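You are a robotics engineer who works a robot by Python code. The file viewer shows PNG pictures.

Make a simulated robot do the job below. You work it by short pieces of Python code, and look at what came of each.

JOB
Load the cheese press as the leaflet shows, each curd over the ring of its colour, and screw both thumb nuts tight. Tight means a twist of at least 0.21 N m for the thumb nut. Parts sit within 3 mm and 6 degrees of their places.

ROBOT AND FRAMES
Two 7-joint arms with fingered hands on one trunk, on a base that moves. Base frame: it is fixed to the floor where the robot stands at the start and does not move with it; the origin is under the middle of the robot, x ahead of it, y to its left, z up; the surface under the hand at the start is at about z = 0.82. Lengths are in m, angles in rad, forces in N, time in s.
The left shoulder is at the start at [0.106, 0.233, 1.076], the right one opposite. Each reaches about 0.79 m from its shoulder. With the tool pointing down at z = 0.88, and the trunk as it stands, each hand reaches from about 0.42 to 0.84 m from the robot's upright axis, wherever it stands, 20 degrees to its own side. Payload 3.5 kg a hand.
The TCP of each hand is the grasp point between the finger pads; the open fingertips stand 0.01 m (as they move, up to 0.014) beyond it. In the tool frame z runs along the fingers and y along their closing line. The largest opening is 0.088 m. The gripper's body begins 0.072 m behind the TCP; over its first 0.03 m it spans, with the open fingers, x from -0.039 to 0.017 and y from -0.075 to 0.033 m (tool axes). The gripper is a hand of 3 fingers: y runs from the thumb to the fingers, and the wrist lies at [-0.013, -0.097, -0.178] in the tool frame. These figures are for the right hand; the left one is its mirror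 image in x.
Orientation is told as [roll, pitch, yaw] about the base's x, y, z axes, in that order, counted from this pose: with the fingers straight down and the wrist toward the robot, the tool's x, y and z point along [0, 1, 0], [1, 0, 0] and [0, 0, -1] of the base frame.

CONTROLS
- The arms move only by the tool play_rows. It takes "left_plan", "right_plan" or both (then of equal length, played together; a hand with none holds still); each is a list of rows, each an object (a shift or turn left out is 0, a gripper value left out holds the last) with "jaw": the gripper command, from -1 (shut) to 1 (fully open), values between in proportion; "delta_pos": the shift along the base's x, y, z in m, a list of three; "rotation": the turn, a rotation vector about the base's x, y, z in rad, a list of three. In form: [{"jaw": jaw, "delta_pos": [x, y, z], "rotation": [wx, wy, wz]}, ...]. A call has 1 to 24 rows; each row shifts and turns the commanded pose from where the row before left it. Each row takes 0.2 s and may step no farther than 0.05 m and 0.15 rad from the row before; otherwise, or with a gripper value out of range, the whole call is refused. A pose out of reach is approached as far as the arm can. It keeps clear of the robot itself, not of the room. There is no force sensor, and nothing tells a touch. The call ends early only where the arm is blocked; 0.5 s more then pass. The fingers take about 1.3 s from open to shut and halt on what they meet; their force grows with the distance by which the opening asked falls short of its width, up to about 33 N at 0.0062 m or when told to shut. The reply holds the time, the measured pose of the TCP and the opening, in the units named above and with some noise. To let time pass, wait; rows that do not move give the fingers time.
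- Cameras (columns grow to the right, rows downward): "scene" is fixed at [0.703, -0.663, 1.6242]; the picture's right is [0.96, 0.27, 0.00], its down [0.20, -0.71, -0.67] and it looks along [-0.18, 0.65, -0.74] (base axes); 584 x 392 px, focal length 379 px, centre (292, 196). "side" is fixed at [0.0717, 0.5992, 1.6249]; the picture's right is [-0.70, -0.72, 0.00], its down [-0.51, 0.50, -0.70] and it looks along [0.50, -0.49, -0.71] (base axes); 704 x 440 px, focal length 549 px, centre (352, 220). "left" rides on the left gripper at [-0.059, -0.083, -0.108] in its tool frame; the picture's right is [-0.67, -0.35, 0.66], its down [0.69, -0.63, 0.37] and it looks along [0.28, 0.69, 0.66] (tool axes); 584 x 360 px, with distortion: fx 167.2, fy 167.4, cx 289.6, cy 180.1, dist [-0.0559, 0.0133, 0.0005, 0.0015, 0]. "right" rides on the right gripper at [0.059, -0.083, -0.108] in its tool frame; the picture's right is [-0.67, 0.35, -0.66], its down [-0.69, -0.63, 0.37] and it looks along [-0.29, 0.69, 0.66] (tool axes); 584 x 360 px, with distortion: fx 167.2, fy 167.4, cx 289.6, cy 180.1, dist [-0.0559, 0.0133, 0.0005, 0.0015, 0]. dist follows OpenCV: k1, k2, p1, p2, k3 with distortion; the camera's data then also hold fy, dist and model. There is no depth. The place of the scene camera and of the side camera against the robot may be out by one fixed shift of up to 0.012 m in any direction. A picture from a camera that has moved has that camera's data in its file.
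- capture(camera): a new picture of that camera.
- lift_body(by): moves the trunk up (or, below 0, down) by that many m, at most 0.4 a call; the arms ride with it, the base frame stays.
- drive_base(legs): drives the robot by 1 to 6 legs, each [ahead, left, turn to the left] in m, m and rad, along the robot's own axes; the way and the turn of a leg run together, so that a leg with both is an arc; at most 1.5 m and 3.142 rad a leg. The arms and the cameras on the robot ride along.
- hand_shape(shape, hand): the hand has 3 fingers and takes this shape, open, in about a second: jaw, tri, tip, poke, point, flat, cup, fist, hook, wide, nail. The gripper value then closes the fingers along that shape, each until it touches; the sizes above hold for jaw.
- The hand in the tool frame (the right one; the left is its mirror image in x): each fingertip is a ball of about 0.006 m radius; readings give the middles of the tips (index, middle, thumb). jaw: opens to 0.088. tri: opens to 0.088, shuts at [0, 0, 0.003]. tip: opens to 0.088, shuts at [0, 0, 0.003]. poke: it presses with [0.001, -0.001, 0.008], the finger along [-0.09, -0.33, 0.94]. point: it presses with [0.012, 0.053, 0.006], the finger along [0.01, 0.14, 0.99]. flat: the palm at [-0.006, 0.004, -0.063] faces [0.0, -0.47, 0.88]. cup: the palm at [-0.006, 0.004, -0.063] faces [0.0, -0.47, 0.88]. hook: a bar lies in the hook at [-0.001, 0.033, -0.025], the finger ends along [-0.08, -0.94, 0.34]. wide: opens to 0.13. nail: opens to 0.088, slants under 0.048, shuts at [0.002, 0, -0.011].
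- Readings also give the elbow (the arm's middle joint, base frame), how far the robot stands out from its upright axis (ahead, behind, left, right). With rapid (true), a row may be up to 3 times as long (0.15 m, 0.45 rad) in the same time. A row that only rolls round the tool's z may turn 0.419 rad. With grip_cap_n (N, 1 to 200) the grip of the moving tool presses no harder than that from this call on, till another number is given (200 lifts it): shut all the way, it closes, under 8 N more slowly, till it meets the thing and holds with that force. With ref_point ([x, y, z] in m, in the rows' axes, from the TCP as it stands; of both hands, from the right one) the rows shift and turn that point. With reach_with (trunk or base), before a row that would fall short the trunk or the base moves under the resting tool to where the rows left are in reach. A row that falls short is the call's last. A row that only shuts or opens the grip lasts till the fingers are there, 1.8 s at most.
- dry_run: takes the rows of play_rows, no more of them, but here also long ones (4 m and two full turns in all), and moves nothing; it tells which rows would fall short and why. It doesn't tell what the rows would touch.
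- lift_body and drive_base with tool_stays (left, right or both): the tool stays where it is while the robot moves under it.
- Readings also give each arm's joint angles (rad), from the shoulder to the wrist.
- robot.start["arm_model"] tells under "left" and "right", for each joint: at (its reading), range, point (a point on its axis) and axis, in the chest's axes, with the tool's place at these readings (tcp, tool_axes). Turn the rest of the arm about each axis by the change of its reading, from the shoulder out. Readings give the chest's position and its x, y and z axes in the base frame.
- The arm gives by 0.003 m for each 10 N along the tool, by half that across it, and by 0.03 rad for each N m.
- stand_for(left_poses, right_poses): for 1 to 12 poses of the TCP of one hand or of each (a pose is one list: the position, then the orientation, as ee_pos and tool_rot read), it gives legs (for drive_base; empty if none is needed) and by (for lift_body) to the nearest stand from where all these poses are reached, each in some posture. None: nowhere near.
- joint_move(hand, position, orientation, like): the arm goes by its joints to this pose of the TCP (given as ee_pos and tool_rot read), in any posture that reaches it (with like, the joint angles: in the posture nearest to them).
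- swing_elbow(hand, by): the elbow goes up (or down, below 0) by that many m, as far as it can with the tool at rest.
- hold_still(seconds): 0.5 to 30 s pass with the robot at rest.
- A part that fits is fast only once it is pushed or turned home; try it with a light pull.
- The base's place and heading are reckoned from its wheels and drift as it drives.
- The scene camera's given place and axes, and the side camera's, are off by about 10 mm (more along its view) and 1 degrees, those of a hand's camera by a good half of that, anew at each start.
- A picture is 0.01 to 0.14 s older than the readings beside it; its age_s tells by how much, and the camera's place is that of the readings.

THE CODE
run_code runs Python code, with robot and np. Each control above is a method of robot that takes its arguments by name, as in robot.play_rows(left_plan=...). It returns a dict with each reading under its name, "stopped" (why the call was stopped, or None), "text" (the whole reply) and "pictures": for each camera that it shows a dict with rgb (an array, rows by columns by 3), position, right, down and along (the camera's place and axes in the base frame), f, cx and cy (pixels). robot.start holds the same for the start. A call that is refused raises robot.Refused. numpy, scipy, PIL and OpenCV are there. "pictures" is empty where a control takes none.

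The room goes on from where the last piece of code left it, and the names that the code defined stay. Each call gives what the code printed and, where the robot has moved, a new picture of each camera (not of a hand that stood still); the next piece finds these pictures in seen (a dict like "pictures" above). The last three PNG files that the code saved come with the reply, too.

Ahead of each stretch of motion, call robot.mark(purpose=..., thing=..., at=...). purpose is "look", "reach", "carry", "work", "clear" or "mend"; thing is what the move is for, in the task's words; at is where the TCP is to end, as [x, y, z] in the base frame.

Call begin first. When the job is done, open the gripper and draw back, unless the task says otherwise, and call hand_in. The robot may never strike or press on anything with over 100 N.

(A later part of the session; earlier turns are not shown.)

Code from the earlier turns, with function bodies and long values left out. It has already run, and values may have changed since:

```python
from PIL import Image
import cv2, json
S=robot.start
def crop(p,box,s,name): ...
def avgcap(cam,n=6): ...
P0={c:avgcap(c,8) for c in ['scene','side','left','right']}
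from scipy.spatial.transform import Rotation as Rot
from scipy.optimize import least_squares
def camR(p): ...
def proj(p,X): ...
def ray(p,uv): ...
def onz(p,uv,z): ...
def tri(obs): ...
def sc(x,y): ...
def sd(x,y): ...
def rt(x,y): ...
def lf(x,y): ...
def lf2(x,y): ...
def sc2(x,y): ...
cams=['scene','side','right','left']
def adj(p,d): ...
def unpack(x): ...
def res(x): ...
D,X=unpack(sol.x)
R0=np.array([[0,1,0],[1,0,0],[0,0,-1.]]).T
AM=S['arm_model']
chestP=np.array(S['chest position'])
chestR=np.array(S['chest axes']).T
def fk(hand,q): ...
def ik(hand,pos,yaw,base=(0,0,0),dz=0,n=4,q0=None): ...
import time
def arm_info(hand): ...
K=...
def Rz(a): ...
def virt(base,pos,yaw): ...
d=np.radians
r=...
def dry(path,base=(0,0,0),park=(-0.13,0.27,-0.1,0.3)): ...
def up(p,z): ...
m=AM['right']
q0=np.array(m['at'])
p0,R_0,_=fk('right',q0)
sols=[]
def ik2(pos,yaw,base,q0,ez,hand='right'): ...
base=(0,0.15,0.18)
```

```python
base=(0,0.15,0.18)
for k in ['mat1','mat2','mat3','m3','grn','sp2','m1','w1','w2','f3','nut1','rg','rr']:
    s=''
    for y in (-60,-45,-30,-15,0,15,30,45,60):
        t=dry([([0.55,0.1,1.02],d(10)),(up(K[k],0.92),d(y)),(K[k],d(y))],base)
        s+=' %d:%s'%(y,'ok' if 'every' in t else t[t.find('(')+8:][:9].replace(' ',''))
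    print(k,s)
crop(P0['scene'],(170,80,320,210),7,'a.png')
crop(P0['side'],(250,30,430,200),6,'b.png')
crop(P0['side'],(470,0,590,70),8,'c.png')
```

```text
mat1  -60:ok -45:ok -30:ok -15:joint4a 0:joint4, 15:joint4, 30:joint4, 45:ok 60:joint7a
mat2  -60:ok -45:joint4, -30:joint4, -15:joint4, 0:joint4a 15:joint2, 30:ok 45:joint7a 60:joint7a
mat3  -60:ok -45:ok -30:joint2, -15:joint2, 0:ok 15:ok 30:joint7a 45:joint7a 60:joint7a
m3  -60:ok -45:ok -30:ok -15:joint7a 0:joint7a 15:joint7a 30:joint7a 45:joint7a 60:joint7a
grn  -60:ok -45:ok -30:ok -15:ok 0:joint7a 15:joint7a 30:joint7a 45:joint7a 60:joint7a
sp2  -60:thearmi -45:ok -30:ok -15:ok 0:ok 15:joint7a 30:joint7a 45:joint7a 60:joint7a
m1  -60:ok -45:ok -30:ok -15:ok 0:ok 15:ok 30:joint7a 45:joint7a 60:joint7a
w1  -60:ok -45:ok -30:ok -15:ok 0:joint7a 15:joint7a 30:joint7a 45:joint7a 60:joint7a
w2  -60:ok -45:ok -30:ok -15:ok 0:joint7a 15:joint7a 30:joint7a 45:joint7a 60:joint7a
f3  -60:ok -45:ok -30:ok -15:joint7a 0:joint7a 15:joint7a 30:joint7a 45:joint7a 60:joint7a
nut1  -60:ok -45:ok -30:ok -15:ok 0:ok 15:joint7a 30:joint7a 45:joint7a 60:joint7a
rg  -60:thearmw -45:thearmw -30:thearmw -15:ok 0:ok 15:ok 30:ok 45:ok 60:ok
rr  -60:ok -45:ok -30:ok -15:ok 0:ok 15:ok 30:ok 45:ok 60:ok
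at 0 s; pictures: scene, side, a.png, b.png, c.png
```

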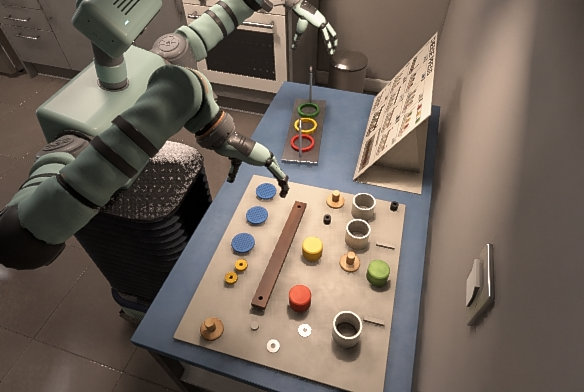

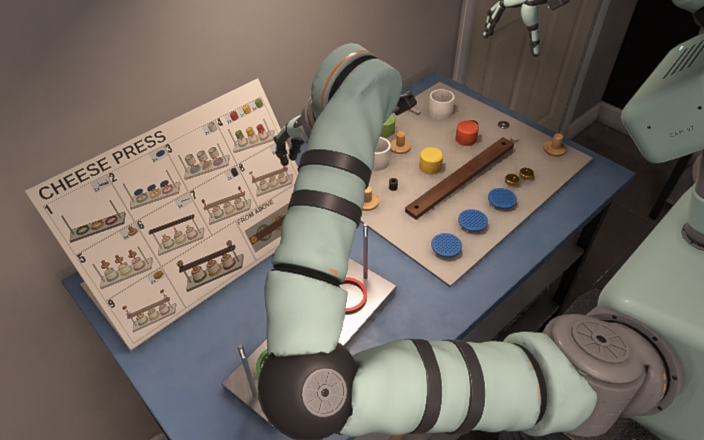

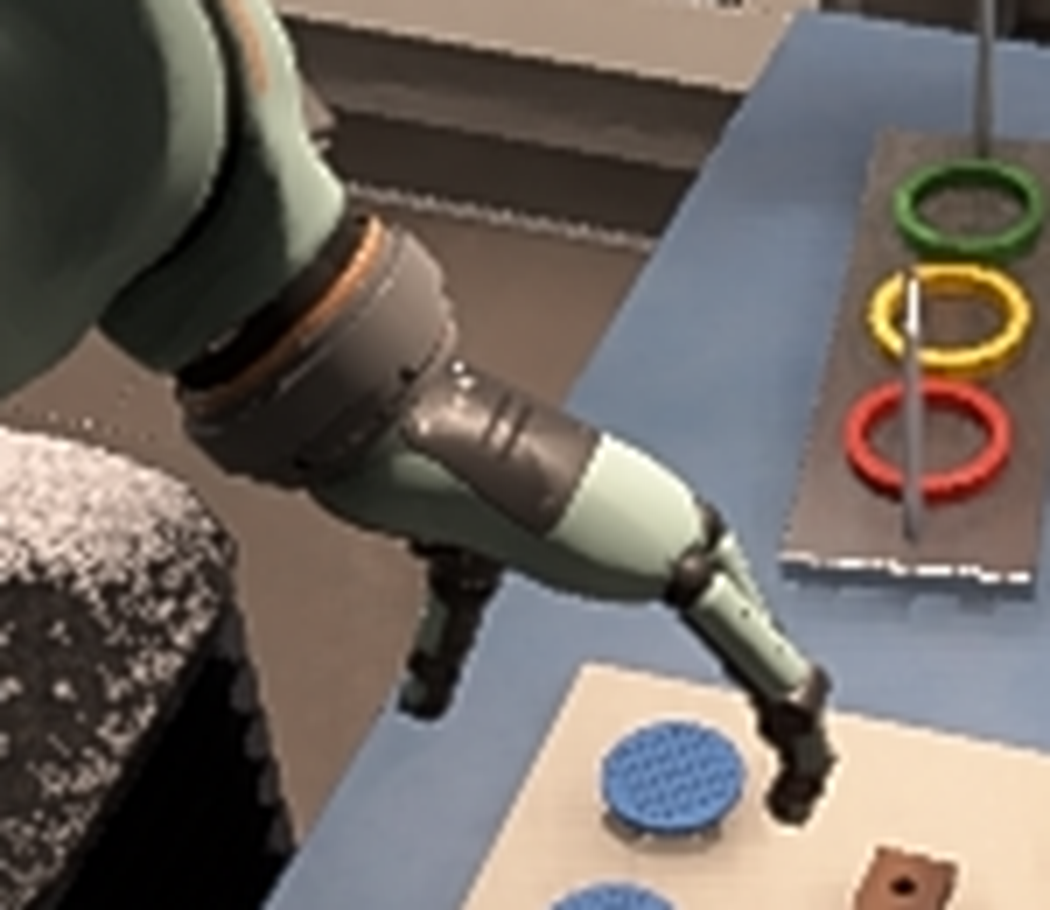

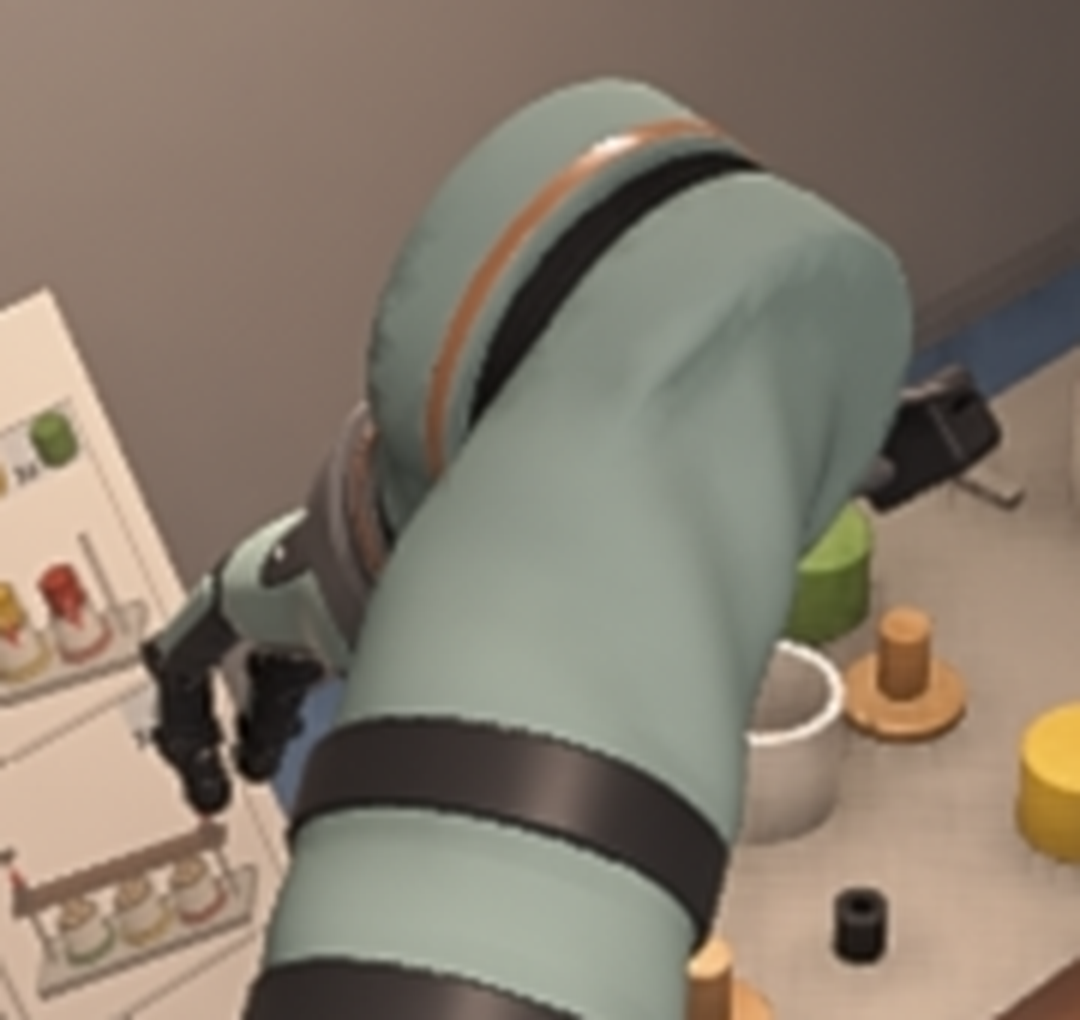

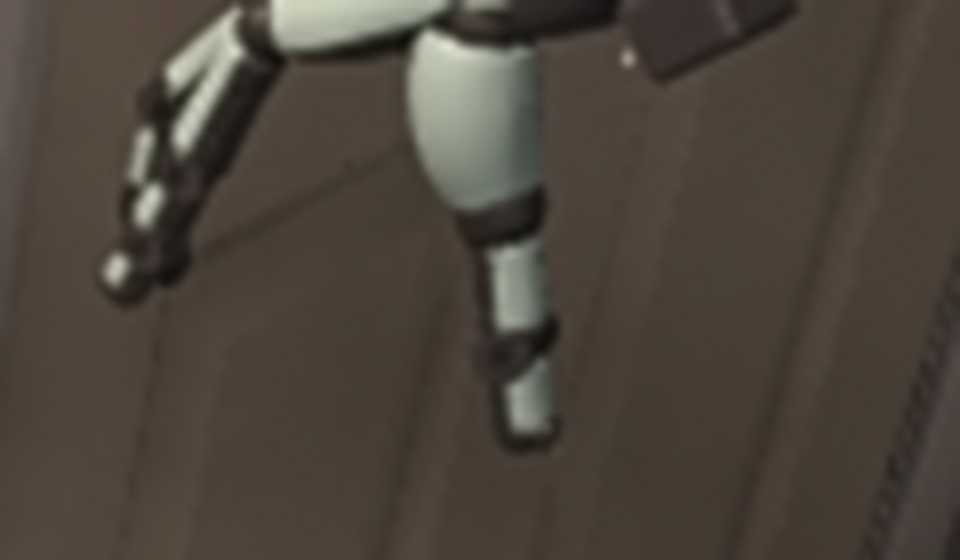

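```python
PAR={}; PRI={}; VIEW={}; MEAS={}
def setp(k,v,s,keep=False):
    v=np.atleast_1d(np.array(v,float)); PAR[k]=v.copy(); PRI[k]=(v.copy(),np.broadcast_to(np.array(s,float),v.shape).copy())
for c in cams:
    s=[0.010]*3+[0.014]*3 if c in('scene','side') else [0.0035]*3+[0.006]*3
    setp('cam_'+c,np.zeros(6),s); PAR['cam_'+c]=D[c].copy()
setp('base0',np.zeros(3),[1e-5]*3)
def addview(vid,p,cam,epoch=None,sig=(0.0004,0.001)):
    v=dict(p); v['cam']=cam; v['R0']=camR(p); v['img']=p['rgb'].astype(np.float32); v['epoch']=epoch
    v['deps']=['cam_'+cam]
    if cam in('left','right'):
        setp('v_'+vid,np.zeros(6),[sig[0]]*3+[sig[1]]*3); v['deps'].append('v_'+vid)
        if epoch: v['deps'].append(epoch)
    v['id']=vid; VIEW[vid]=v; return v
def rv(w):
    return cv2.Rodrigues(np.asarray(w,float).reshape(3,1))[0]
def camof(v,P=None):
    P=PAR if P is None else P
    if isinstance(v,str): v=VIEW[v]
    dd=P['cam_'+v['cam']]; R=v['R0']; pos=v['position']+R@dd[:3]; R=R@rv(dd[3:])
    if 'v_'+v['id'] in P:
        e=P['v_'+v['id']]; pos=pos+e[:3]; R=rv(e[3:])@R
    if v['epoch']:
        b=P[v['epoch']]; Rb=rv([0,0,b[2]]); pos=Rb@pos+[b[0],b[1],0]; R=Rb@R
    q={k:v[k] for k in('f','cx','cy','fy','dist') if k in v}; q['position']=pos; q['R']=R; return q
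def samp(img,uv):
    uv=np.asarray(uv,np.float32)-0.5
    from scipy.ndimage import map_coordinates
    return np.stack([map_coordinates(img[...,c],[uv[...,1],uv[...,0]],order=3,mode='nearest') for c in range(3)],-1)
def getspl(v):
    if 'spl' not in v:
        from scipy.ndimage import spline_filter
        v['spl']=[spline_filter(v['img'][...,c].astype(float),3,mode='nearest') for c in range(3)]
    return v['spl']
def samp(v,uv):
    from scipy.ndimage import map_coordinates
    uv=np.asarray(uv,float)-0.5
    return np.stack([map_coordinates(s,[uv[...,1],uv[...,0]],order=3,mode='nearest',prefilter=False) for s in getspl(v)],-1)
# a curve: (deps, fn(P,t,campos)->points) ; t array
def circ(deps,cf,part='all',lim=0.0):
    # cf(P)->(x,y,z,r)
    def fn(P,t,cp):
        x,y,z,r=cf(P); return np.stack([x+r*np.cos(t),y+r*np.sin(t),z+0*t],1)
    def ts(v):
        x,y,z,r=cf(PAR); q=camof(v); t=np.linspace(0,2*np.pi,361)
        uv=proj(q,fn(PAR,t,None)); s=np.r_[0,np.cumsum(np.linalg.norm(np.diff(uv,axis=0),axis=1))]
        n=int(np.clip(s[-1]/1.5,16,120)); t=np.interp(np.linspace(0,s[-1],n,endpoint=False),s,t)
        a=np.arctan2(q['position'][1]-y,q['position'][0]-x); dist=np.hypot(q['position'][1]-y,q['position'][0]-x)
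        c=np.cos(t-a); c0=r/dist
        if part=='near': t=t[c>c0+lim]
        if part=='far': t=t[c<c0-lim]
        return t
    return dict(deps=deps,fn=fn,ts=ts)
def side(deps,cf,sg):
    # cf(P)->(x,y,z0,z1,r)
    def fn(P,t,cp):
        x,y,z0,z1,r=cf(P); a=np.arctan2(cp[1]-y,cp[0]-x); dist=np.hypot(cp[1]-y,cp[0]-x)
        b=a+sg*np.arccos(min(r/dist,1)); return np.stack([x+r*np.cos(b)+0*t,y+r*np.sin(b)+0*t,z0+(z1-z0)*t],1)
    def ts(v):
        q=camof(v); uv=proj(q,fn(PAR,np.array([0,1.]),q['position'])); n=int(np.clip(np.linalg.norm(uv[1]-uv[0])/1.5,2,40))
        return (np.arange(n)+0.5)/n
    return dict(deps=deps,fn=fn,ts=ts)
def seg(deps,cf,m=0.05):
    def fn(P,t,cp):
        a,b=cf(P); return np.array(a)[None]*(1-t[:,None])+np.array(b)[None]*t[:,None]
    def ts(v):
        q=camof(v); uv=proj(q,fn(PAR,np.array([0,1.]),None)); n=int(np.clip(np.linalg.norm(uv[1]-uv[0])/2.5,3,50))
        return m+(1-2*m)*(np.arange(n)+0.5)/n
    return dict(deps=deps,fn=fn,ts=ts)
def measure(vid,name,cu,w=2.0,thr=6,sig=0.25,chan=None,test=None):
    v=VIEW[vid]; q=camof(v); t=cu['ts'](v); MEAS.pop((vid,name),None)
    if len(t)==0: return 0
    X=cu['fn'](PAR,t,q['position'])
    if np.min((X-q['position'])@q['R'][:,2]/np.linalg.norm(X-q['position'],axis=1))<0.35: return 0
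    uv=proj(q,X); tg=proj(q,cu['fn'](PAR,t+1e-4,q['position']))-uv
    tg/=np.linalg.norm(tg,axis=1)[:,None]; n=np.stack([tg[:,1],-tg[:,0]],1)
    s=np.arange(-w-0.5,w+0.501,0.125); I=samp(v,uv[:,None]+n[:,None]*s[None,:,None])
    if chan is not None: I=chan(I)[...,None]
    g=np.linalg.norm(I[:,8:]-I[:,:-8],axis=2); ss=s[4:-4]
    k=np.argmax(g*(1-0.25*(ss/w)**2),1); i=np.arange(len(t))
    for it in range(4):
        k=np.clip(k,1,len(ss)-2); k=k+(g[i,k+1]>g[i,k]).astype(int)-(g[i,k-1]>g[i,k]).astype(int)
    ok=(k>0)&(k<len(ss)-1); k=np.clip(k,1,len(ss)-2)
    a,b,c=g[i,k-1],g[i,k],g[i,k+1]; off=ss[k]+0.125*np.clip(0.5*(a-c)/np.minimum(a-2*b+c,-1e-9),-1,1)
    H,W=v['img'].shape[:2]; m=uv+n*off[:,None]
    ok&=(b>thr)&(m[:,0]>3)&(m[:,0]<W-3)&(m[:,1]>3)&(m[:,1]<H-3)
    if 'mask' in v: ok&=~v['mask'][np.clip(m[:,1].astype(int),0,H-1),np.clip(m[:,0].astype(int),0,W-1)]
    if test is not None: ok&=test(samp(v,m-1.5*n),samp(v,m+1.5*n))
    if ok.sum()==0: return 0
    MEAS[(vid,name)]=dict(cu=cu,t=t[ok],uv=m[ok],n=n[ok],sig=sig*max(1,np.sqrt(ok.sum()/8.)),s0=sig)
    return int(ok.sum())
def mres(key,P):
    m=MEAS[key]; q=camof(key[0],P)
    return np.sum((proj(q,m['cu']['fn'](P,m['t'],q['position']))-m['uv'])*m['n'],1)
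def solve(free=None,keys=None,iters=4,verbose=False):
    keys=list(MEAS) if keys is None else keys
    used=set()
    for k in keys: used|=set(MEAS[k]['cu']['deps'])|set(VIEW[k[0]]['deps'])
    free=sorted(used if free is None else set(free)&used)
    keys=[k for k in keys if (set(MEAS[k]['cu']['deps'])|set(VIEW[k[0]]['deps']))&set(free)]
    idx={}; n=0
    for k in free: idx[k]=n; n+=len(PAR[k])
    for it in range(iters):
        H=np.zeros((n,n)); g=np.zeros(n)
        for k in free:
            mu,s=PRI[k]; j=idx[k]+np.arange(len(mu)); H[j,j]+=1/s**2; g[j]+=(PAR[k]-mu)/s**2
        for key in keys:
            m=MEAS[key]; r=mres(key,PAR); cols=[];J=[]
            for k in dict.fromkeys(m['cu']['deps']+VIEW[key[0]]['deps']):
                if k not in idx: continue
                for j in range(len(PAR[k])):
                    PAR[k][j]+=1e-6; J.append((mres(key,PAR)-r)/1e-6); PAR[k][j]-=1e-6; cols.append(idx[k]+j)
            J=np.array(J).T; w=1/(1+(r/(1.5*m['s0']))**2)/m['sig']**2
            H[np.ix_(cols,cols)]+=J.T@(J*w[:,None]); g[cols]+=J.T@(w*r)
        dx=-np.linalg.solve(H,g)
        for k in free: PAR[k]+=dx[idx[k]:idx[k]+len(PAR[k])]
    C=np.linalg.inv(H); global SD
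    SD={k:np.sqrt(np.diag(C))[idx[k]:idx[k]+len(PAR[k])] for k in free}
    return np.median(np.abs(np.concatenate([mres(k,PAR) for k in keys])))
def show(vid,box,s,name,curves=None,pts=True,extra=None):
    v=VIEW[vid]; box=[int(round(b)) for b in box]
    im=np.array(Image.fromarray(v['rgb']).crop(box).resize((int((box[2]-box[0])*s),int((box[3]-box[1])*s)),Image.BICUBIC))
    T=lambda uv:((uv-np.array(box[:2]))*s)
    q=camof(v)
    for key,m in MEAS.items():
        if key[0]!=vid or not pts: continue
        for a in T(proj(q,m['cu']['fn'](PAR,m['t'],q['position']))): cv2.circle(im,(int(a[0]),int(a[1])),1,(0,255,0),-1)
        for a in T(m['uv']): cv2.circle(im,(int(a[0]),int(a[1])),1,(255,0,255),-1)
    for cu in curves or []:
        t=cu['ts'](v)
        if len(t):
            for a in T(proj(q,cu['fn'](PAR,t,q['position']))): cv2.circle(im,(int(a[0]),int(a[1])),1,(0,255,255),-1)
    if extra is not None:
        for a in T(proj(q,extra)): cv2.drawMarker(im,(int(a[0]),int(a[1])),(255,0,0),cv2.MARKER_CROSS,10,1)
    if name: Image.fromarray(im).save(name)
    return im
def around(vid,X,r):
    u=proj(camof(vid),X)[0]; return [u[0]-r,u[1]-r,u[0]+r,u[1]+r]
for c in cams: addview(c+'0',P0[c],c,'base0')
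VIEW['scene0']['epoch']=None; VIEW['side0']['epoch']=None
# ---- model
setp('zt',0.822,0.004)
setp('press',[0.4765,0.3106,d(97.5)],[0.01,0.01,0.05])  # centre, axis direction
setp('pd',[0.086,0.1416,0.831,0.971],[0.003,0.003,0.005,0.005]) # pitch, rod offset, plate z, rod top z
setp('ring',[0.038,0.031,0.841],[0.003,0.003,0.005])
setp('rod',[0.004],0.001)
setp('plate',[0.0545,0.161],0.003)
def pp(P,a,b=0):
    x,y,t=P['press']; return x+a*np.cos(t)+b*np.sin(t), y+a*np.sin(t)-b*np.cos(t)
RI={'r':-1,'y':0,'g':1}
def ringxy(c,P=PAR): return pp(P,RI[c]*P['pd'][0])
def rodxy(c,P=PAR): return pp(P,(-1 if c=='A' else 1)*P['pd'][1])
PD=['press','pd','ring']
def ring_curves(c):
    return {'ro_far'+c:circ(PD,lambda P:(*ringxy(c,P),P['ring'][2],P['ring'][0]),'far',0.1),
            'ri_near'+c:circ(PD,lambda P:(*ringxy(c,P),P['ring'][2],P['ring'][1]),'near',0.1),
            'ro_bot'+c:circ(PD,lambda P:(*ringxy(c,P),P['pd'][2],P['ring'][0]),'near',0.1),
            'ri_bot'+c:circ(PD,lambda P:(*ringxy(c,P),P['pd'][2],P['ring'][1]),'far',0.4)}
def rod_curves(c,z0=0.01,z1=0.025):
    return {'rod%s%d'%(c,sg):side(['press','pd','rod'],lambda P:(*rodxy(c,P),P['pd'][2]+z0,P['pd'][3]-z1,P['rod'][0]),sg) for sg in(1,-1)}
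def plate_curves():
    C=lambda P,a,b:(*pp(P,a*P['plate'][1],b*P['plate'][0]),P['pd'][2])
    dp=['press','pd','plate']
    return {'pl_front':seg(dp,lambda P:(C(P,-1,-1),C(P,1,-1))),'pl_back':seg(dp,lambda P:(C(P,-1,1),C(P,1,1))),'pl_A':seg(dp,lambda P:(C(P,-1,-1),C(P,-1,1))),'pl_B':seg(dp,lambda P:(C(P,1,-1),C(P,1,1)))}
cs=[]
for c in 'ryg': cs+=list(ring_curves(c).values())
cs+=list(rod_curves('A').values())+list(rod_curves('B').values())+list(plate_curves().values())
show('left0',(280,190,470,350),7,'a.png',cs)
show('scene0',(270,60,335,172),11,'b.png',cs)
```

```text
at 0 s; pictures: a.png, b.png
```

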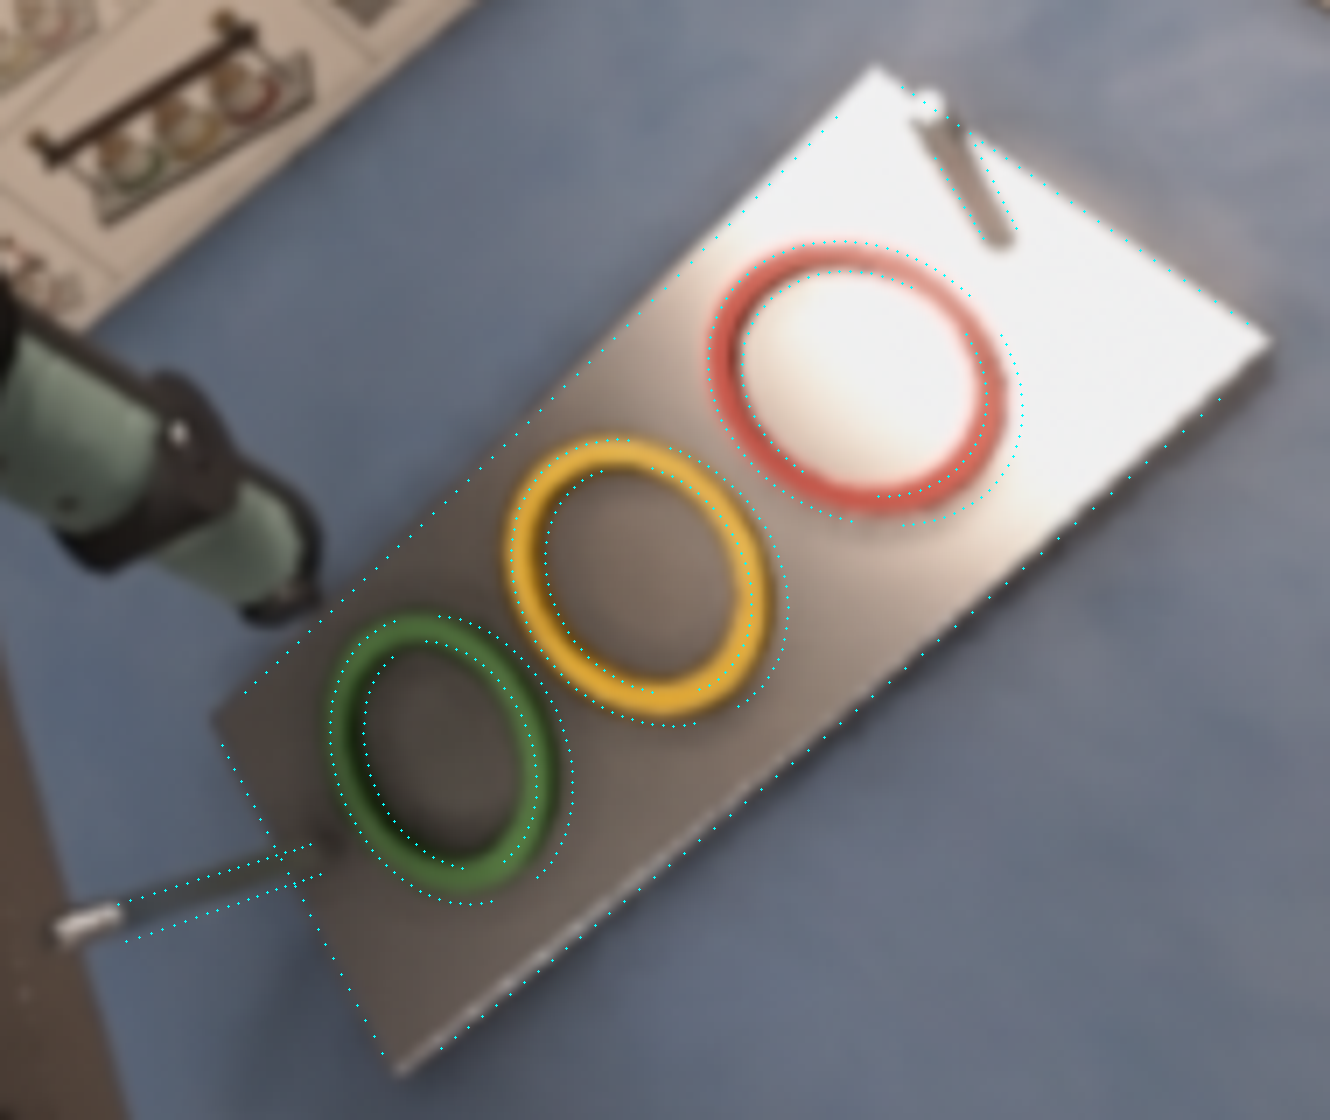

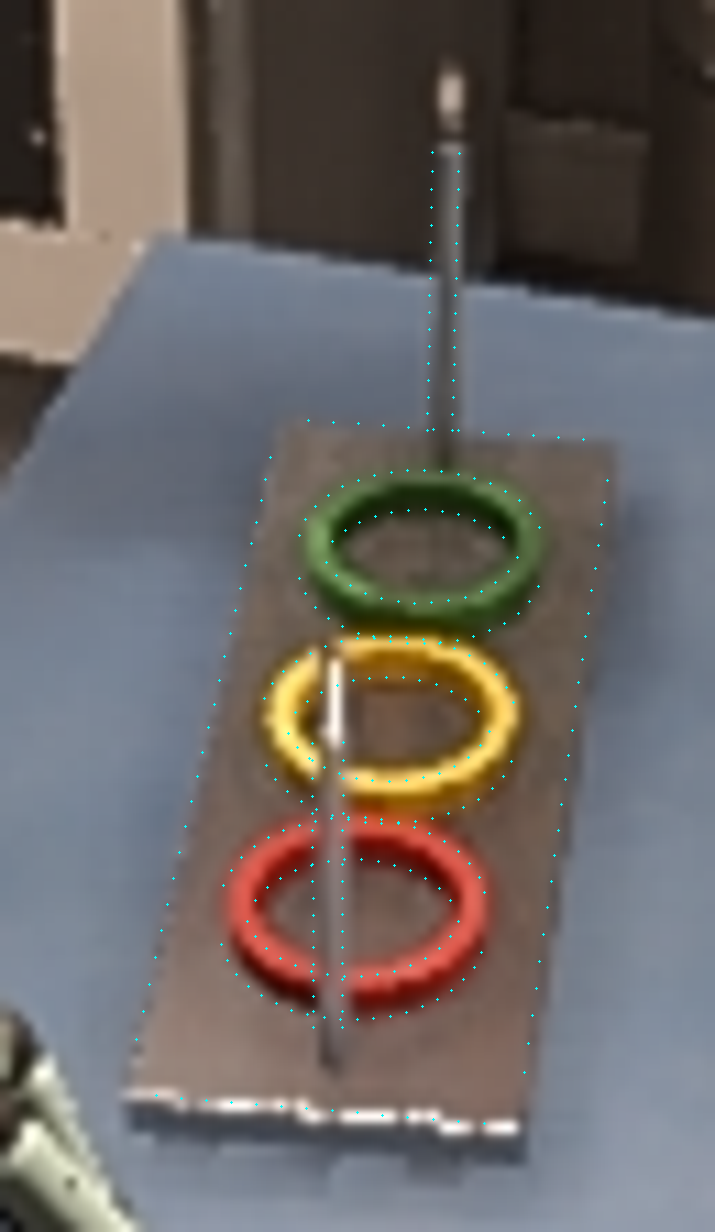

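```python
setp('matd',[0.028,0.835,0.004],[0.003,0.005,0.002])  # r, top z, thickness
setp('mould',[0.028,0.024,0.872],[0.003,0.003,0.005])
setp('curd',[0.0235,0.861],[0.003,0.005])
setp('fol',[0.023,0.009,0.828,0.862],[0.003,0.002,0.004,0.005])
setp('spc',[0.008,0.004,0.844],[0.002,0.002,0.005])
setp('nutd',[0.0145,0.838],[0.002,0.005])
setp('wash',[0.014,0.004,0.825],[0.002,0.002,0.005])
for k in ['mat1','mat2','mat3','m1','m2','m3','yel','red','grn','f1','f2','f3','sp1','sp2','nut1','nut2','w1','w2']: setp(k,X[k][:2],0.01)
def obj_curves(k):
    if k.startswith('mat'):
        return {k+'far':circ([k,'matd'],lambda P:(*P[k],P['matd'][1],P['matd'][0]),'far',0.0),
                k+'near':circ([k,'matd'],lambda P:(*P[k],P['matd'][1]-P['matd'][2],P['matd'][0]),'near',0.0)}
    if k in('m1','m2','m3'):
        dp=[k,'mould','zt']
        o={k+'of':circ(dp,lambda P:(*P[k],P['mould'][2],P['mould'][0]),'far'),
           k+'in':circ(dp,lambda P:(*P[k],P['mould'][2],P['mould'][1])),
           k+'bot':circ(dp,lambda P:(*P[k],P['zt'][0],P['mould'][0]),'near',0.2)}
        for sg in(1,-1): o[k+'s%d'%sg]=side(dp,lambda P:(*P[k],P['zt'][0]+0.003,P['mould'][2]-0.003,P['mould'][0]),sg)
        return o
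    if k in('yel','red','grn'):
        dp=[k,'curd','zt']
        o={k+'top':circ(dp,lambda P:(*P[k],P['curd'][1]-0.001,P['curd'][0]-0.001),'far',0.2),
           k+'bot':circ(dp,lambda P:(*P[k],P['zt'][0]+0.001,P['curd'][0]-0.001),'near',0.2)}
        for sg in(1,-1): o[k+'s%d'%sg]=side(dp,lambda P:(*P[k],P['zt'][0]+0.005,P['curd'][1]-0.005,P['curd'][0]),sg)
        return o
    if k in('f1','f2','f3'):
        dp=[k,'fol','zt']
        return {k+'far':circ(dp,lambda P:(*P[k],P['fol'][2],P['fol'][0]),'far'),
           k+'bot':circ(dp,lambda P:(*P[k],P['zt'][0],P['fol'][0]),'near',0.1),
           k+'top':circ(dp,lambda P:(*P[k],P['fol'][3],P['fol'][1]))}
    if k.startswith('sp'):
        dp=[k,'spc','zt']
        o={k+'top':circ(dp,lambda P:(*P[k],P['spc'][2],P['spc'][0]),'far'),
           k+'bot':circ(dp,lambda P:(*P[k],P['zt'][0],P['spc'][0]),'near',0.1)}
        for sg in(1,-1): o[k+'s%d'%sg]=side(dp,lambda P:(*P[k],P['zt'][0]+0.002,P['spc'][2]-0.002,P['spc'][0]),sg)
        return o
    if k.startswith('nut'): return {k+'top':circ([k,'nutd'],lambda P:(*P[k],P['nutd'][1],P['nutd'][0]),'far',-0.1)}
    if k.startswith('w'): return {k+'top':circ([k,'wash'],lambda P:(*P[k],P['wash'][2],P['wash'][0]))}
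setp('tray',[0.3795,0.0696,-0.012,0.444,0.503],[0.01,0.01,0.02,0.01,0.01])
def tray_curves():
    def C(P,a,b):
        x,y,t,w,h=P['tray']; return (x+a*w*np.cos(t)+b*h*np.sin(t),y+a*w*np.sin(t)-b*h*np.cos(t),P['zt'][0])
    dp=['tray','zt']
    return {'t_front':seg(dp,lambda P:(C(P,0,0),C(P,0,1)),0.02),'t_left':seg(dp,lambda P:(C(P,0,0),C(P,1,0)),0.02),'t_back':seg(dp,lambda P:(C(P,1,0),C(P,1,1)),0.02),'t_right':seg(dp,lambda P:(C(P,0,1),C(P,1,1)),0.02)}
ALL=['mat1','mat2','mat3','m1','m2','m3','yel','red','grn','f1','f2','f3','sp1','sp2','nut1','nut2','w1','w2']
VIS={'scene0':ALL,'side0':['mat1','mat2','mat3','m3','yel','red','f2','f3','sp1','nut1','nut2','w2'],'right0':[k for k in ALL if k not in('w2',)],'left0':['mat1','m1','m2','yel','grn','f1','f2','sp1','sp2']}
TV={'scene0':['t_left','t_back'],'side0':['t_right'],'right0':['t_left','t_back','t_right'],'left0':['t_back','t_front']}
def meas_all(vid,objs,w=1.5,rings='',tray=(),rods='',plate=()):
    for k in objs:
        for n,cu in obj_curves(k).items(): measure(vid,n,cu,w)
    for c in rings:
        for n,cu in ring_curves(c).items(): measure(vid,n,cu,w)
    for c in rods:
        for n,cu in rod_curves(c).items(): measure(vid,n,cu,min(w,1.2))
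    for n in tray: measure(vid,n,tray_curves()[n],w)
    for n in plate: measure(vid,n,plate_curves()[n],w)
t0=time.time()
for w in (2.0,1.3):
    for vid in VIS: meas_all(vid,VIS[vid],w,tray=TV[vid])
    meas_all('scene0',[],w,'ryg',plate=['pl_front','pl_back','pl_B']); meas_all('left0',[],w,'ryg',plate=['pl_back','pl_A','pl_B'])
    print(solve(),time.time()-t0)
def rep(ks):
    for k in ks: print(k,PAR[k],'+-',SD.get(k))
rep([k for k in PAR if k in SD])
show('right0',(0,70,320,360),4,'a.png'); show('scene0',(160,160,430,392),4.5,'b.png'); show('side0',(330,70,620,300),4.5,'c.png');
```

```text
0.21440633673463247 3.684791326522827
0.16095157274287064 7.885775566101074
cam_scene [ 0.0122  0.001   0.0011 -0.0162 -0.0084  0.0155] +- [0.0028 0.0017 0.0039 0.0009 0.0024 0.0025]
cam_side [-0.0054  0.0044 -0.0067 -0.0169 -0.0056  0.0175] +- [0.0032 0.002  0.0044 0.0011 0.0024 0.0024]
cam_right [-0.0024  0.003   0.0025  0.0021 -0.0069  0.0064] +- [0.0018 0.0017 0.0017 0.0024 0.0019 0.0024]
cam_left [ 0.0002 -0.003  -0.004  -0.0013  0.0026  0.0013] +- [0.0021 0.0018 0.0018 0.0025 0.002  0.0024]
base0 [-0. -0. -0.] +- [0. 0. 0.]
v_right0 [-0.     -0.     -0.0001  0.0003  0.     -0.    ] +- [0.0004 0.0004 0.0004 0.001  0.001  0.001 ]
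v_left0 [-0.     -0.      0.     -0.      0.0001 -0.    ] +- [0.0004 0.0004 0.0004 0.001  0.001  0.001 ]
zt [0.8226] +- [0.0013]
press [0.478  0.3119 1.6977] +- [0.0021 0.0022 0.0034]
pd [0.0859 0.1416 0.8313 0.971 ] +- [0.0004 0.003  0.0014 0.005 ]
ring [0.0363 0.03   0.8437] +- [0.0002 0.0002 0.0014]
plate [0.0557 0.1612] +- [0.0003 0.0007]
matd [ 0.0289  0.8349 -0.0004] +- [0.0001 0.0013 0.0003]
mould [0.0291 0.0249 0.871 ] +- [0.0001 0.0001 0.0013]
curd [0.0248 0.8622] +- [0.0001 0.0013]
fol [0.0239 0.0097 0.8294 0.8617] +- [0.0001 0.0001 0.0014 0.0013]
spc [0.0094 0.004  0.8425] +- [0.0001 0.002  0.0013]
nutd [0.0147 0.8353] +- [0.0001 0.0014]
wash [0.0137 0.004  0.8248] +- [0.0001 0.002  0.0014]
mat1 [0.4402 0.0077] +- [0.0017 0.0017]
mat2 [ 0.4435 -0.0801] +- [0.0017 0.0016]
mat3 [ 0.4386 -0.1728] +- [0.0017 0.0017]
m1 [0.712  0.0065] +- [0.0018 0.0018]
m2 [ 0.7107 -0.0846] +- [0.0018 0.0018]
m3 [ 0.7276 -0.3302] +- [0.002  0.0021]
yel [ 0.6122 -0.153 ] +- [0.0017 0.0017]
red [ 0.6161 -0.2867] +- [0.0018 0.0019]
grn [ 0.7741 -0.1782] +- [0.002  0.0019]
f1 [0.6348 0.0252] +- [0.0017 0.0017]
f2 [ 0.7071 -0.1586] +- [0.0018 0.0018]
f3 [ 0.4503 -0.3967] +- [0.002  0.0021]
sp1 [ 0.6273 -0.0477] +- [0.0017 0.0017]
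sp2 [0.7921 0.043 ] +- [0.002  0.0019]
nut1 [ 0.4572 -0.2358] +- [0.0017 0.0018]
nut2 [ 0.4459 -0.2744] +- [0.0018 0.0018]
w1 [ 0.6419 -0.3462] +- [0.002 0.002]
w2 [ 0.5867 -0.3953] +- [0.002  0.0021]
tray [ 0.379   0.0703 -0.0108  0.4435  0.5034] +- [0.0071 0.0018 0.0034 0.0071 0.002 ]
at 0 s; pictures: a.png, b.png, c.png
```

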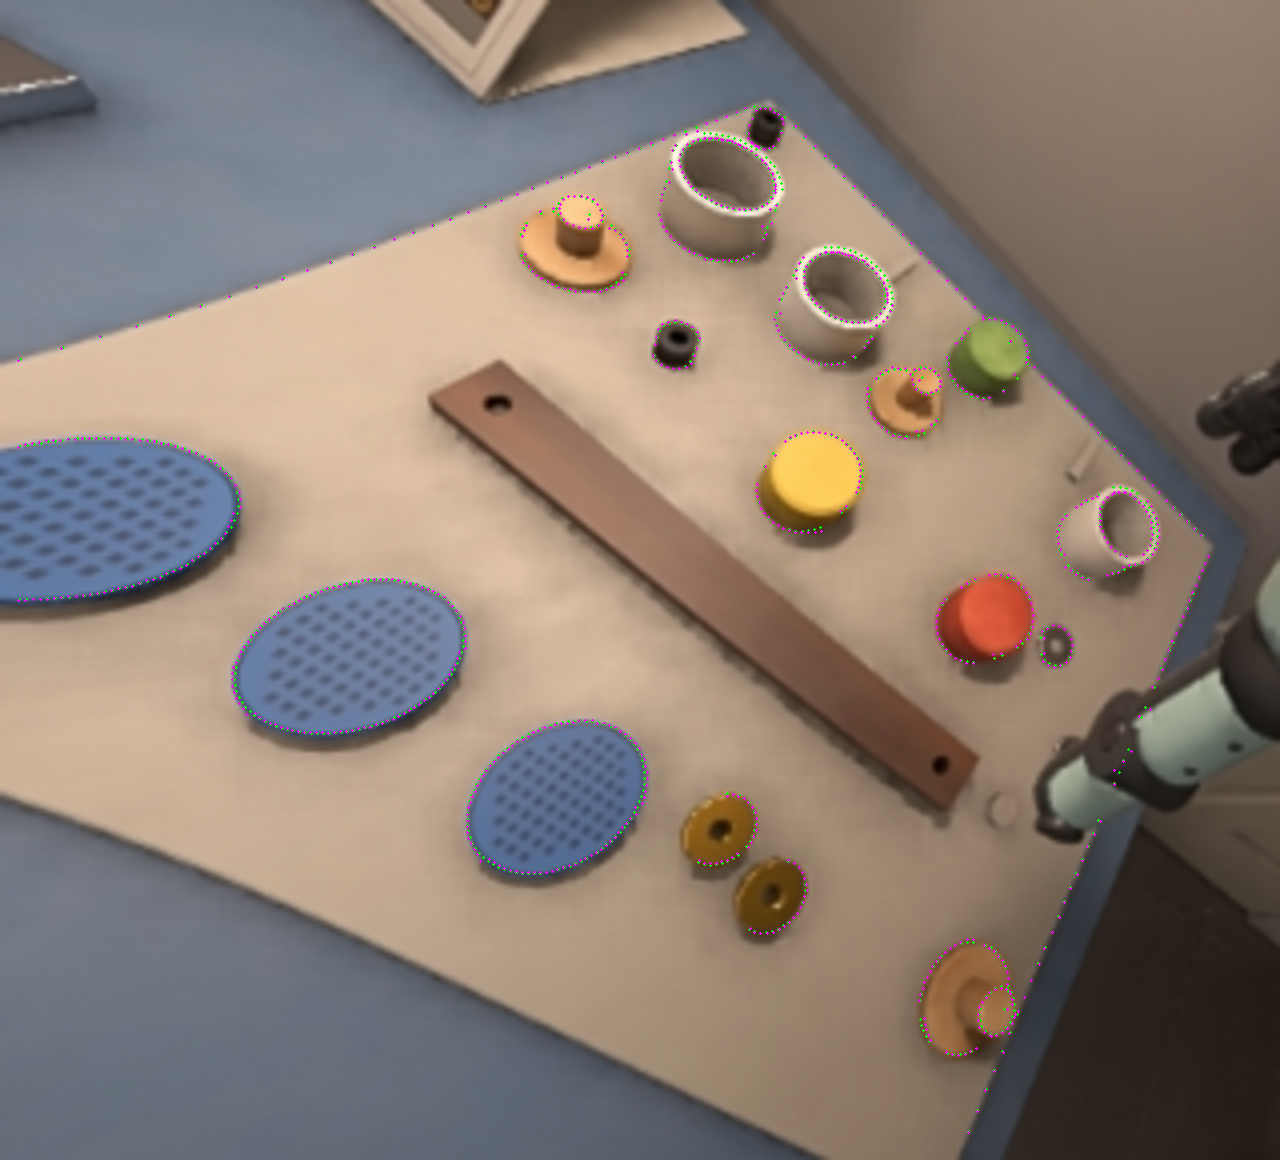

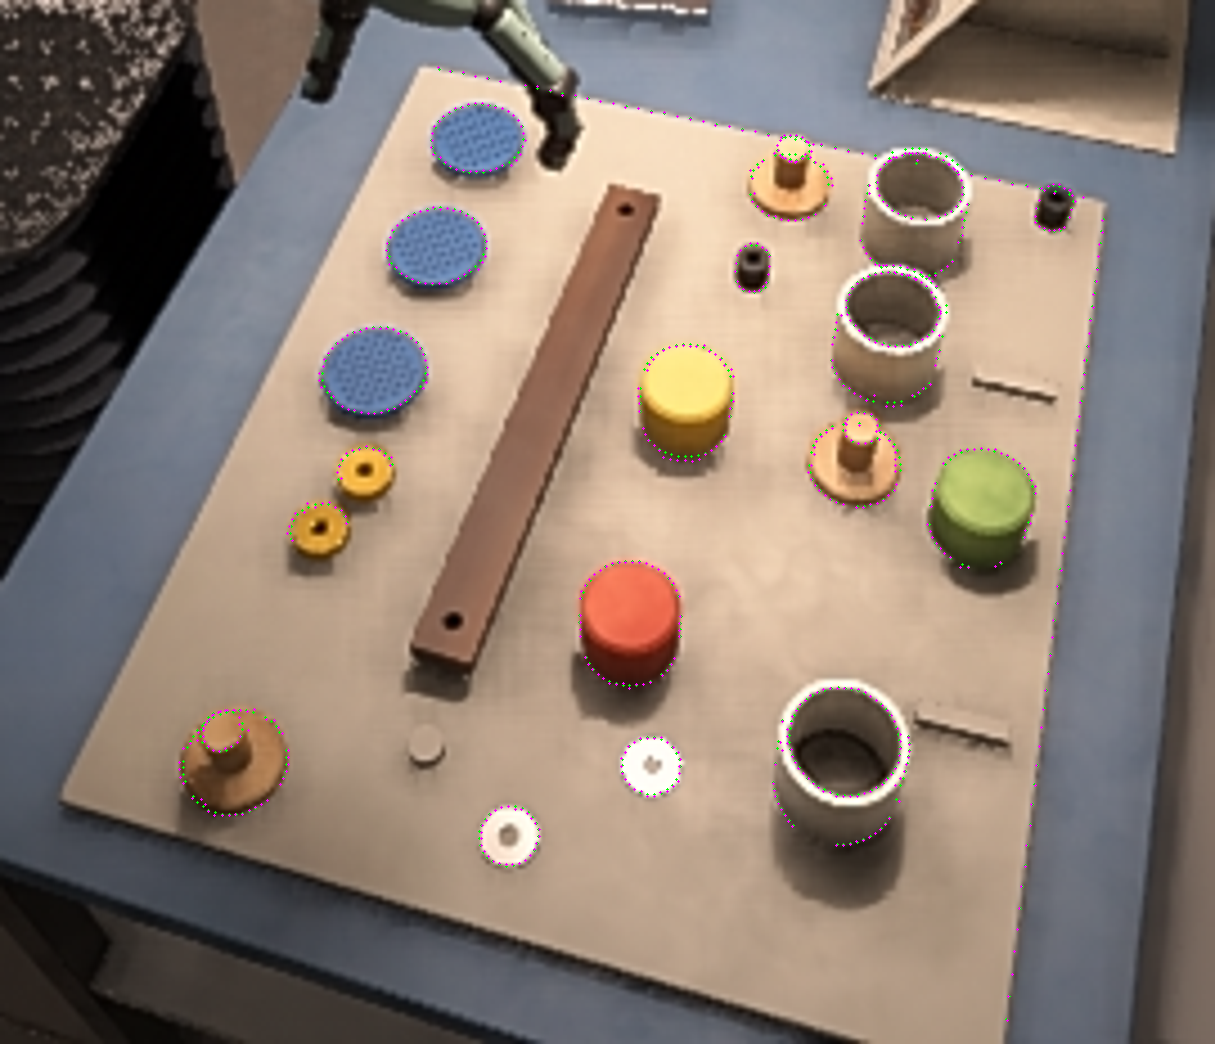

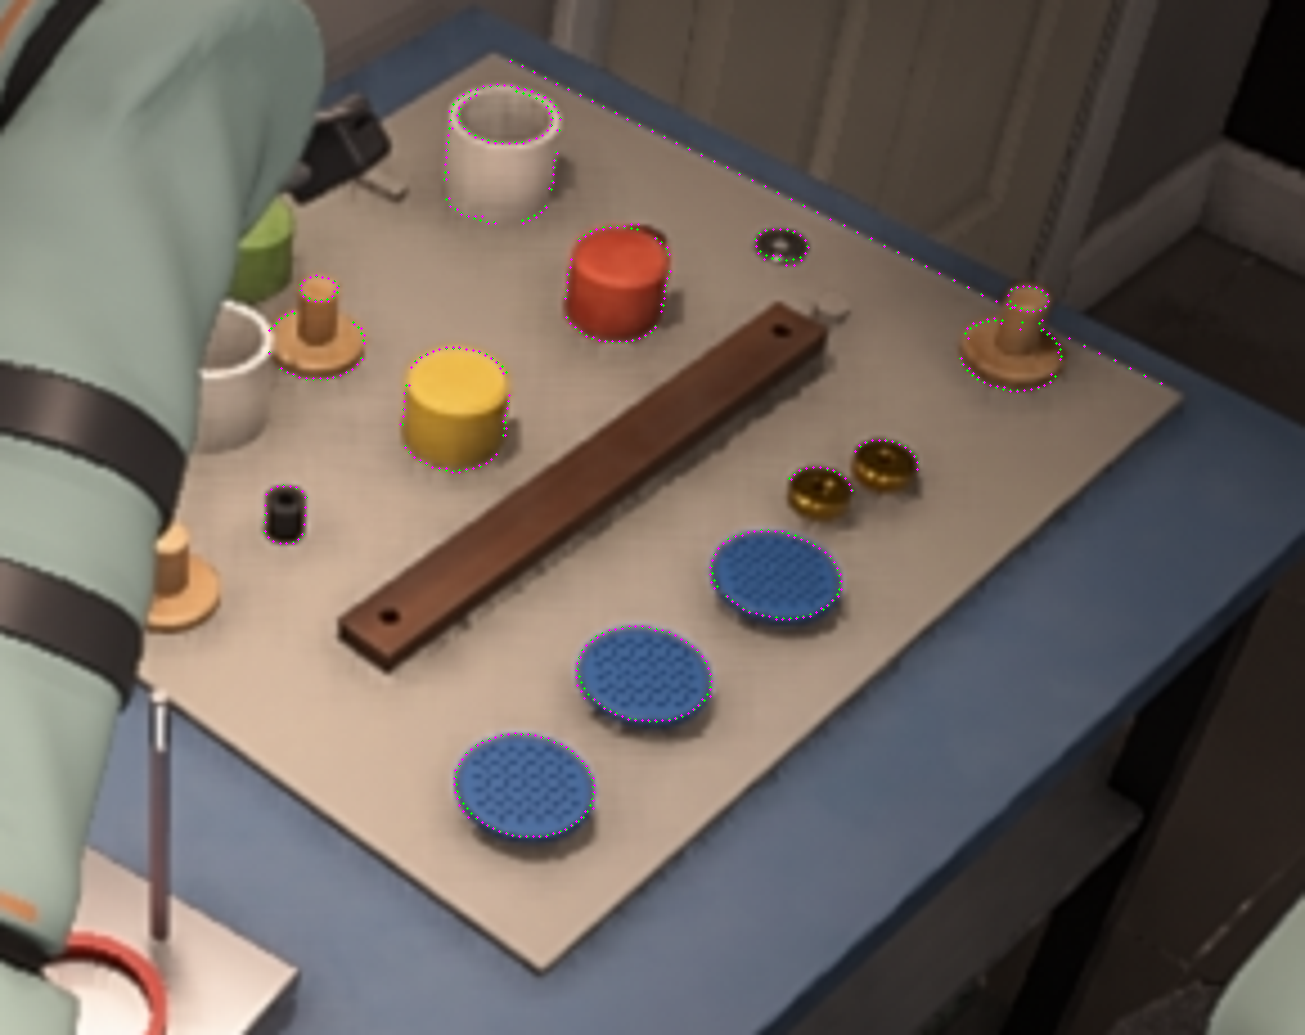

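```python
LOG=[]
def rd(r,hand='right',pr=True):
    global LAST
    LAST=r; LOG.append({k:v for k,v in r.items() if k not in('pictures',)})
    if pr: print('t',r.get('time_s'),'stop',r['stopped'],'pos',np.array(r[hand+'_ee_pos']),'rot',np.array(r[hand+'_tool_rot']),'gap',r[hand+'_finger_gap'],'\n   tips',r[hand+'_fingertips'],'q',r[hand+'_joint angles'])
    return r
robot.mark(purpose='reach',thing='first drain mat',at=[0.55,0.022,1.13])
r=rd(robot.drive_base(legs=[[0.0135,0.1496,0.18]])); print(r['text'])
```

```text
t 2.0 stop None pos [0.5498 0.023  1.1317] rot [0.001 0.001 0.184] gap 0.0879 
   tips [[0.0051, 0.0495, 0.0022], [-0.0093, 0.0493, 0.0028], [-0.0003, -0.0502, 0.0017]] q [2.066, 1.429, -1.129, 1.908, -2.185, 1.892, -2.775]
time_s: 2.0
left_ee_pos: [0.4499, 0.4951, 1.1356]
left_tool_rot: [0.0, 0.001, 0.184]
left_finger_gap: 0.0877
left_shape: jaw
left_fingertips: [[-0.0052, 0.0492, 0.0018], [0.0092, 0.0496, 0.0022], [-0.0004, -0.0502, 0.0011]]
left_joint angles: [1.798, 1.463, -0.771, 1.92, 2.236, -2.08, 1.6]
left_elbow: [0.1719, 0.6631, 1.1695]
right_ee_pos: [0.5498, 0.023, 1.1317]
right_tool_rot: [0.001, 0.001, 0.184]
right_finger_gap: 0.0879
right_shape: jaw
right_fingertips: [[0.0051, 0.0495, 0.0022], [-0.0093, 0.0493, 0.0028], [-0.0003, -0.0502, 0.0017]]
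right_joint angles: [2.066, 1.429, -1.129, 1.908, -2.185, 1.892, -2.775]
right_elbow: [0.3455, -0.2542, 1.2046]
trunk travel left (down, up): [-0.15, 0.305]
robot x, y, heading: [-0.0022, 0.1442, 0.184]
stands out: [0.583, 0.258, 0.544, 0.521]
chest position: [0.0456, 0.1578, 1.0666]
chest axes: [[0.9532, 0.1764, -0.2454], [-0.182, 0.9833, -0.0002], [0.2413, 0.0448, 0.9694]]
at 2 s; pictures: scene, right, left, side
```

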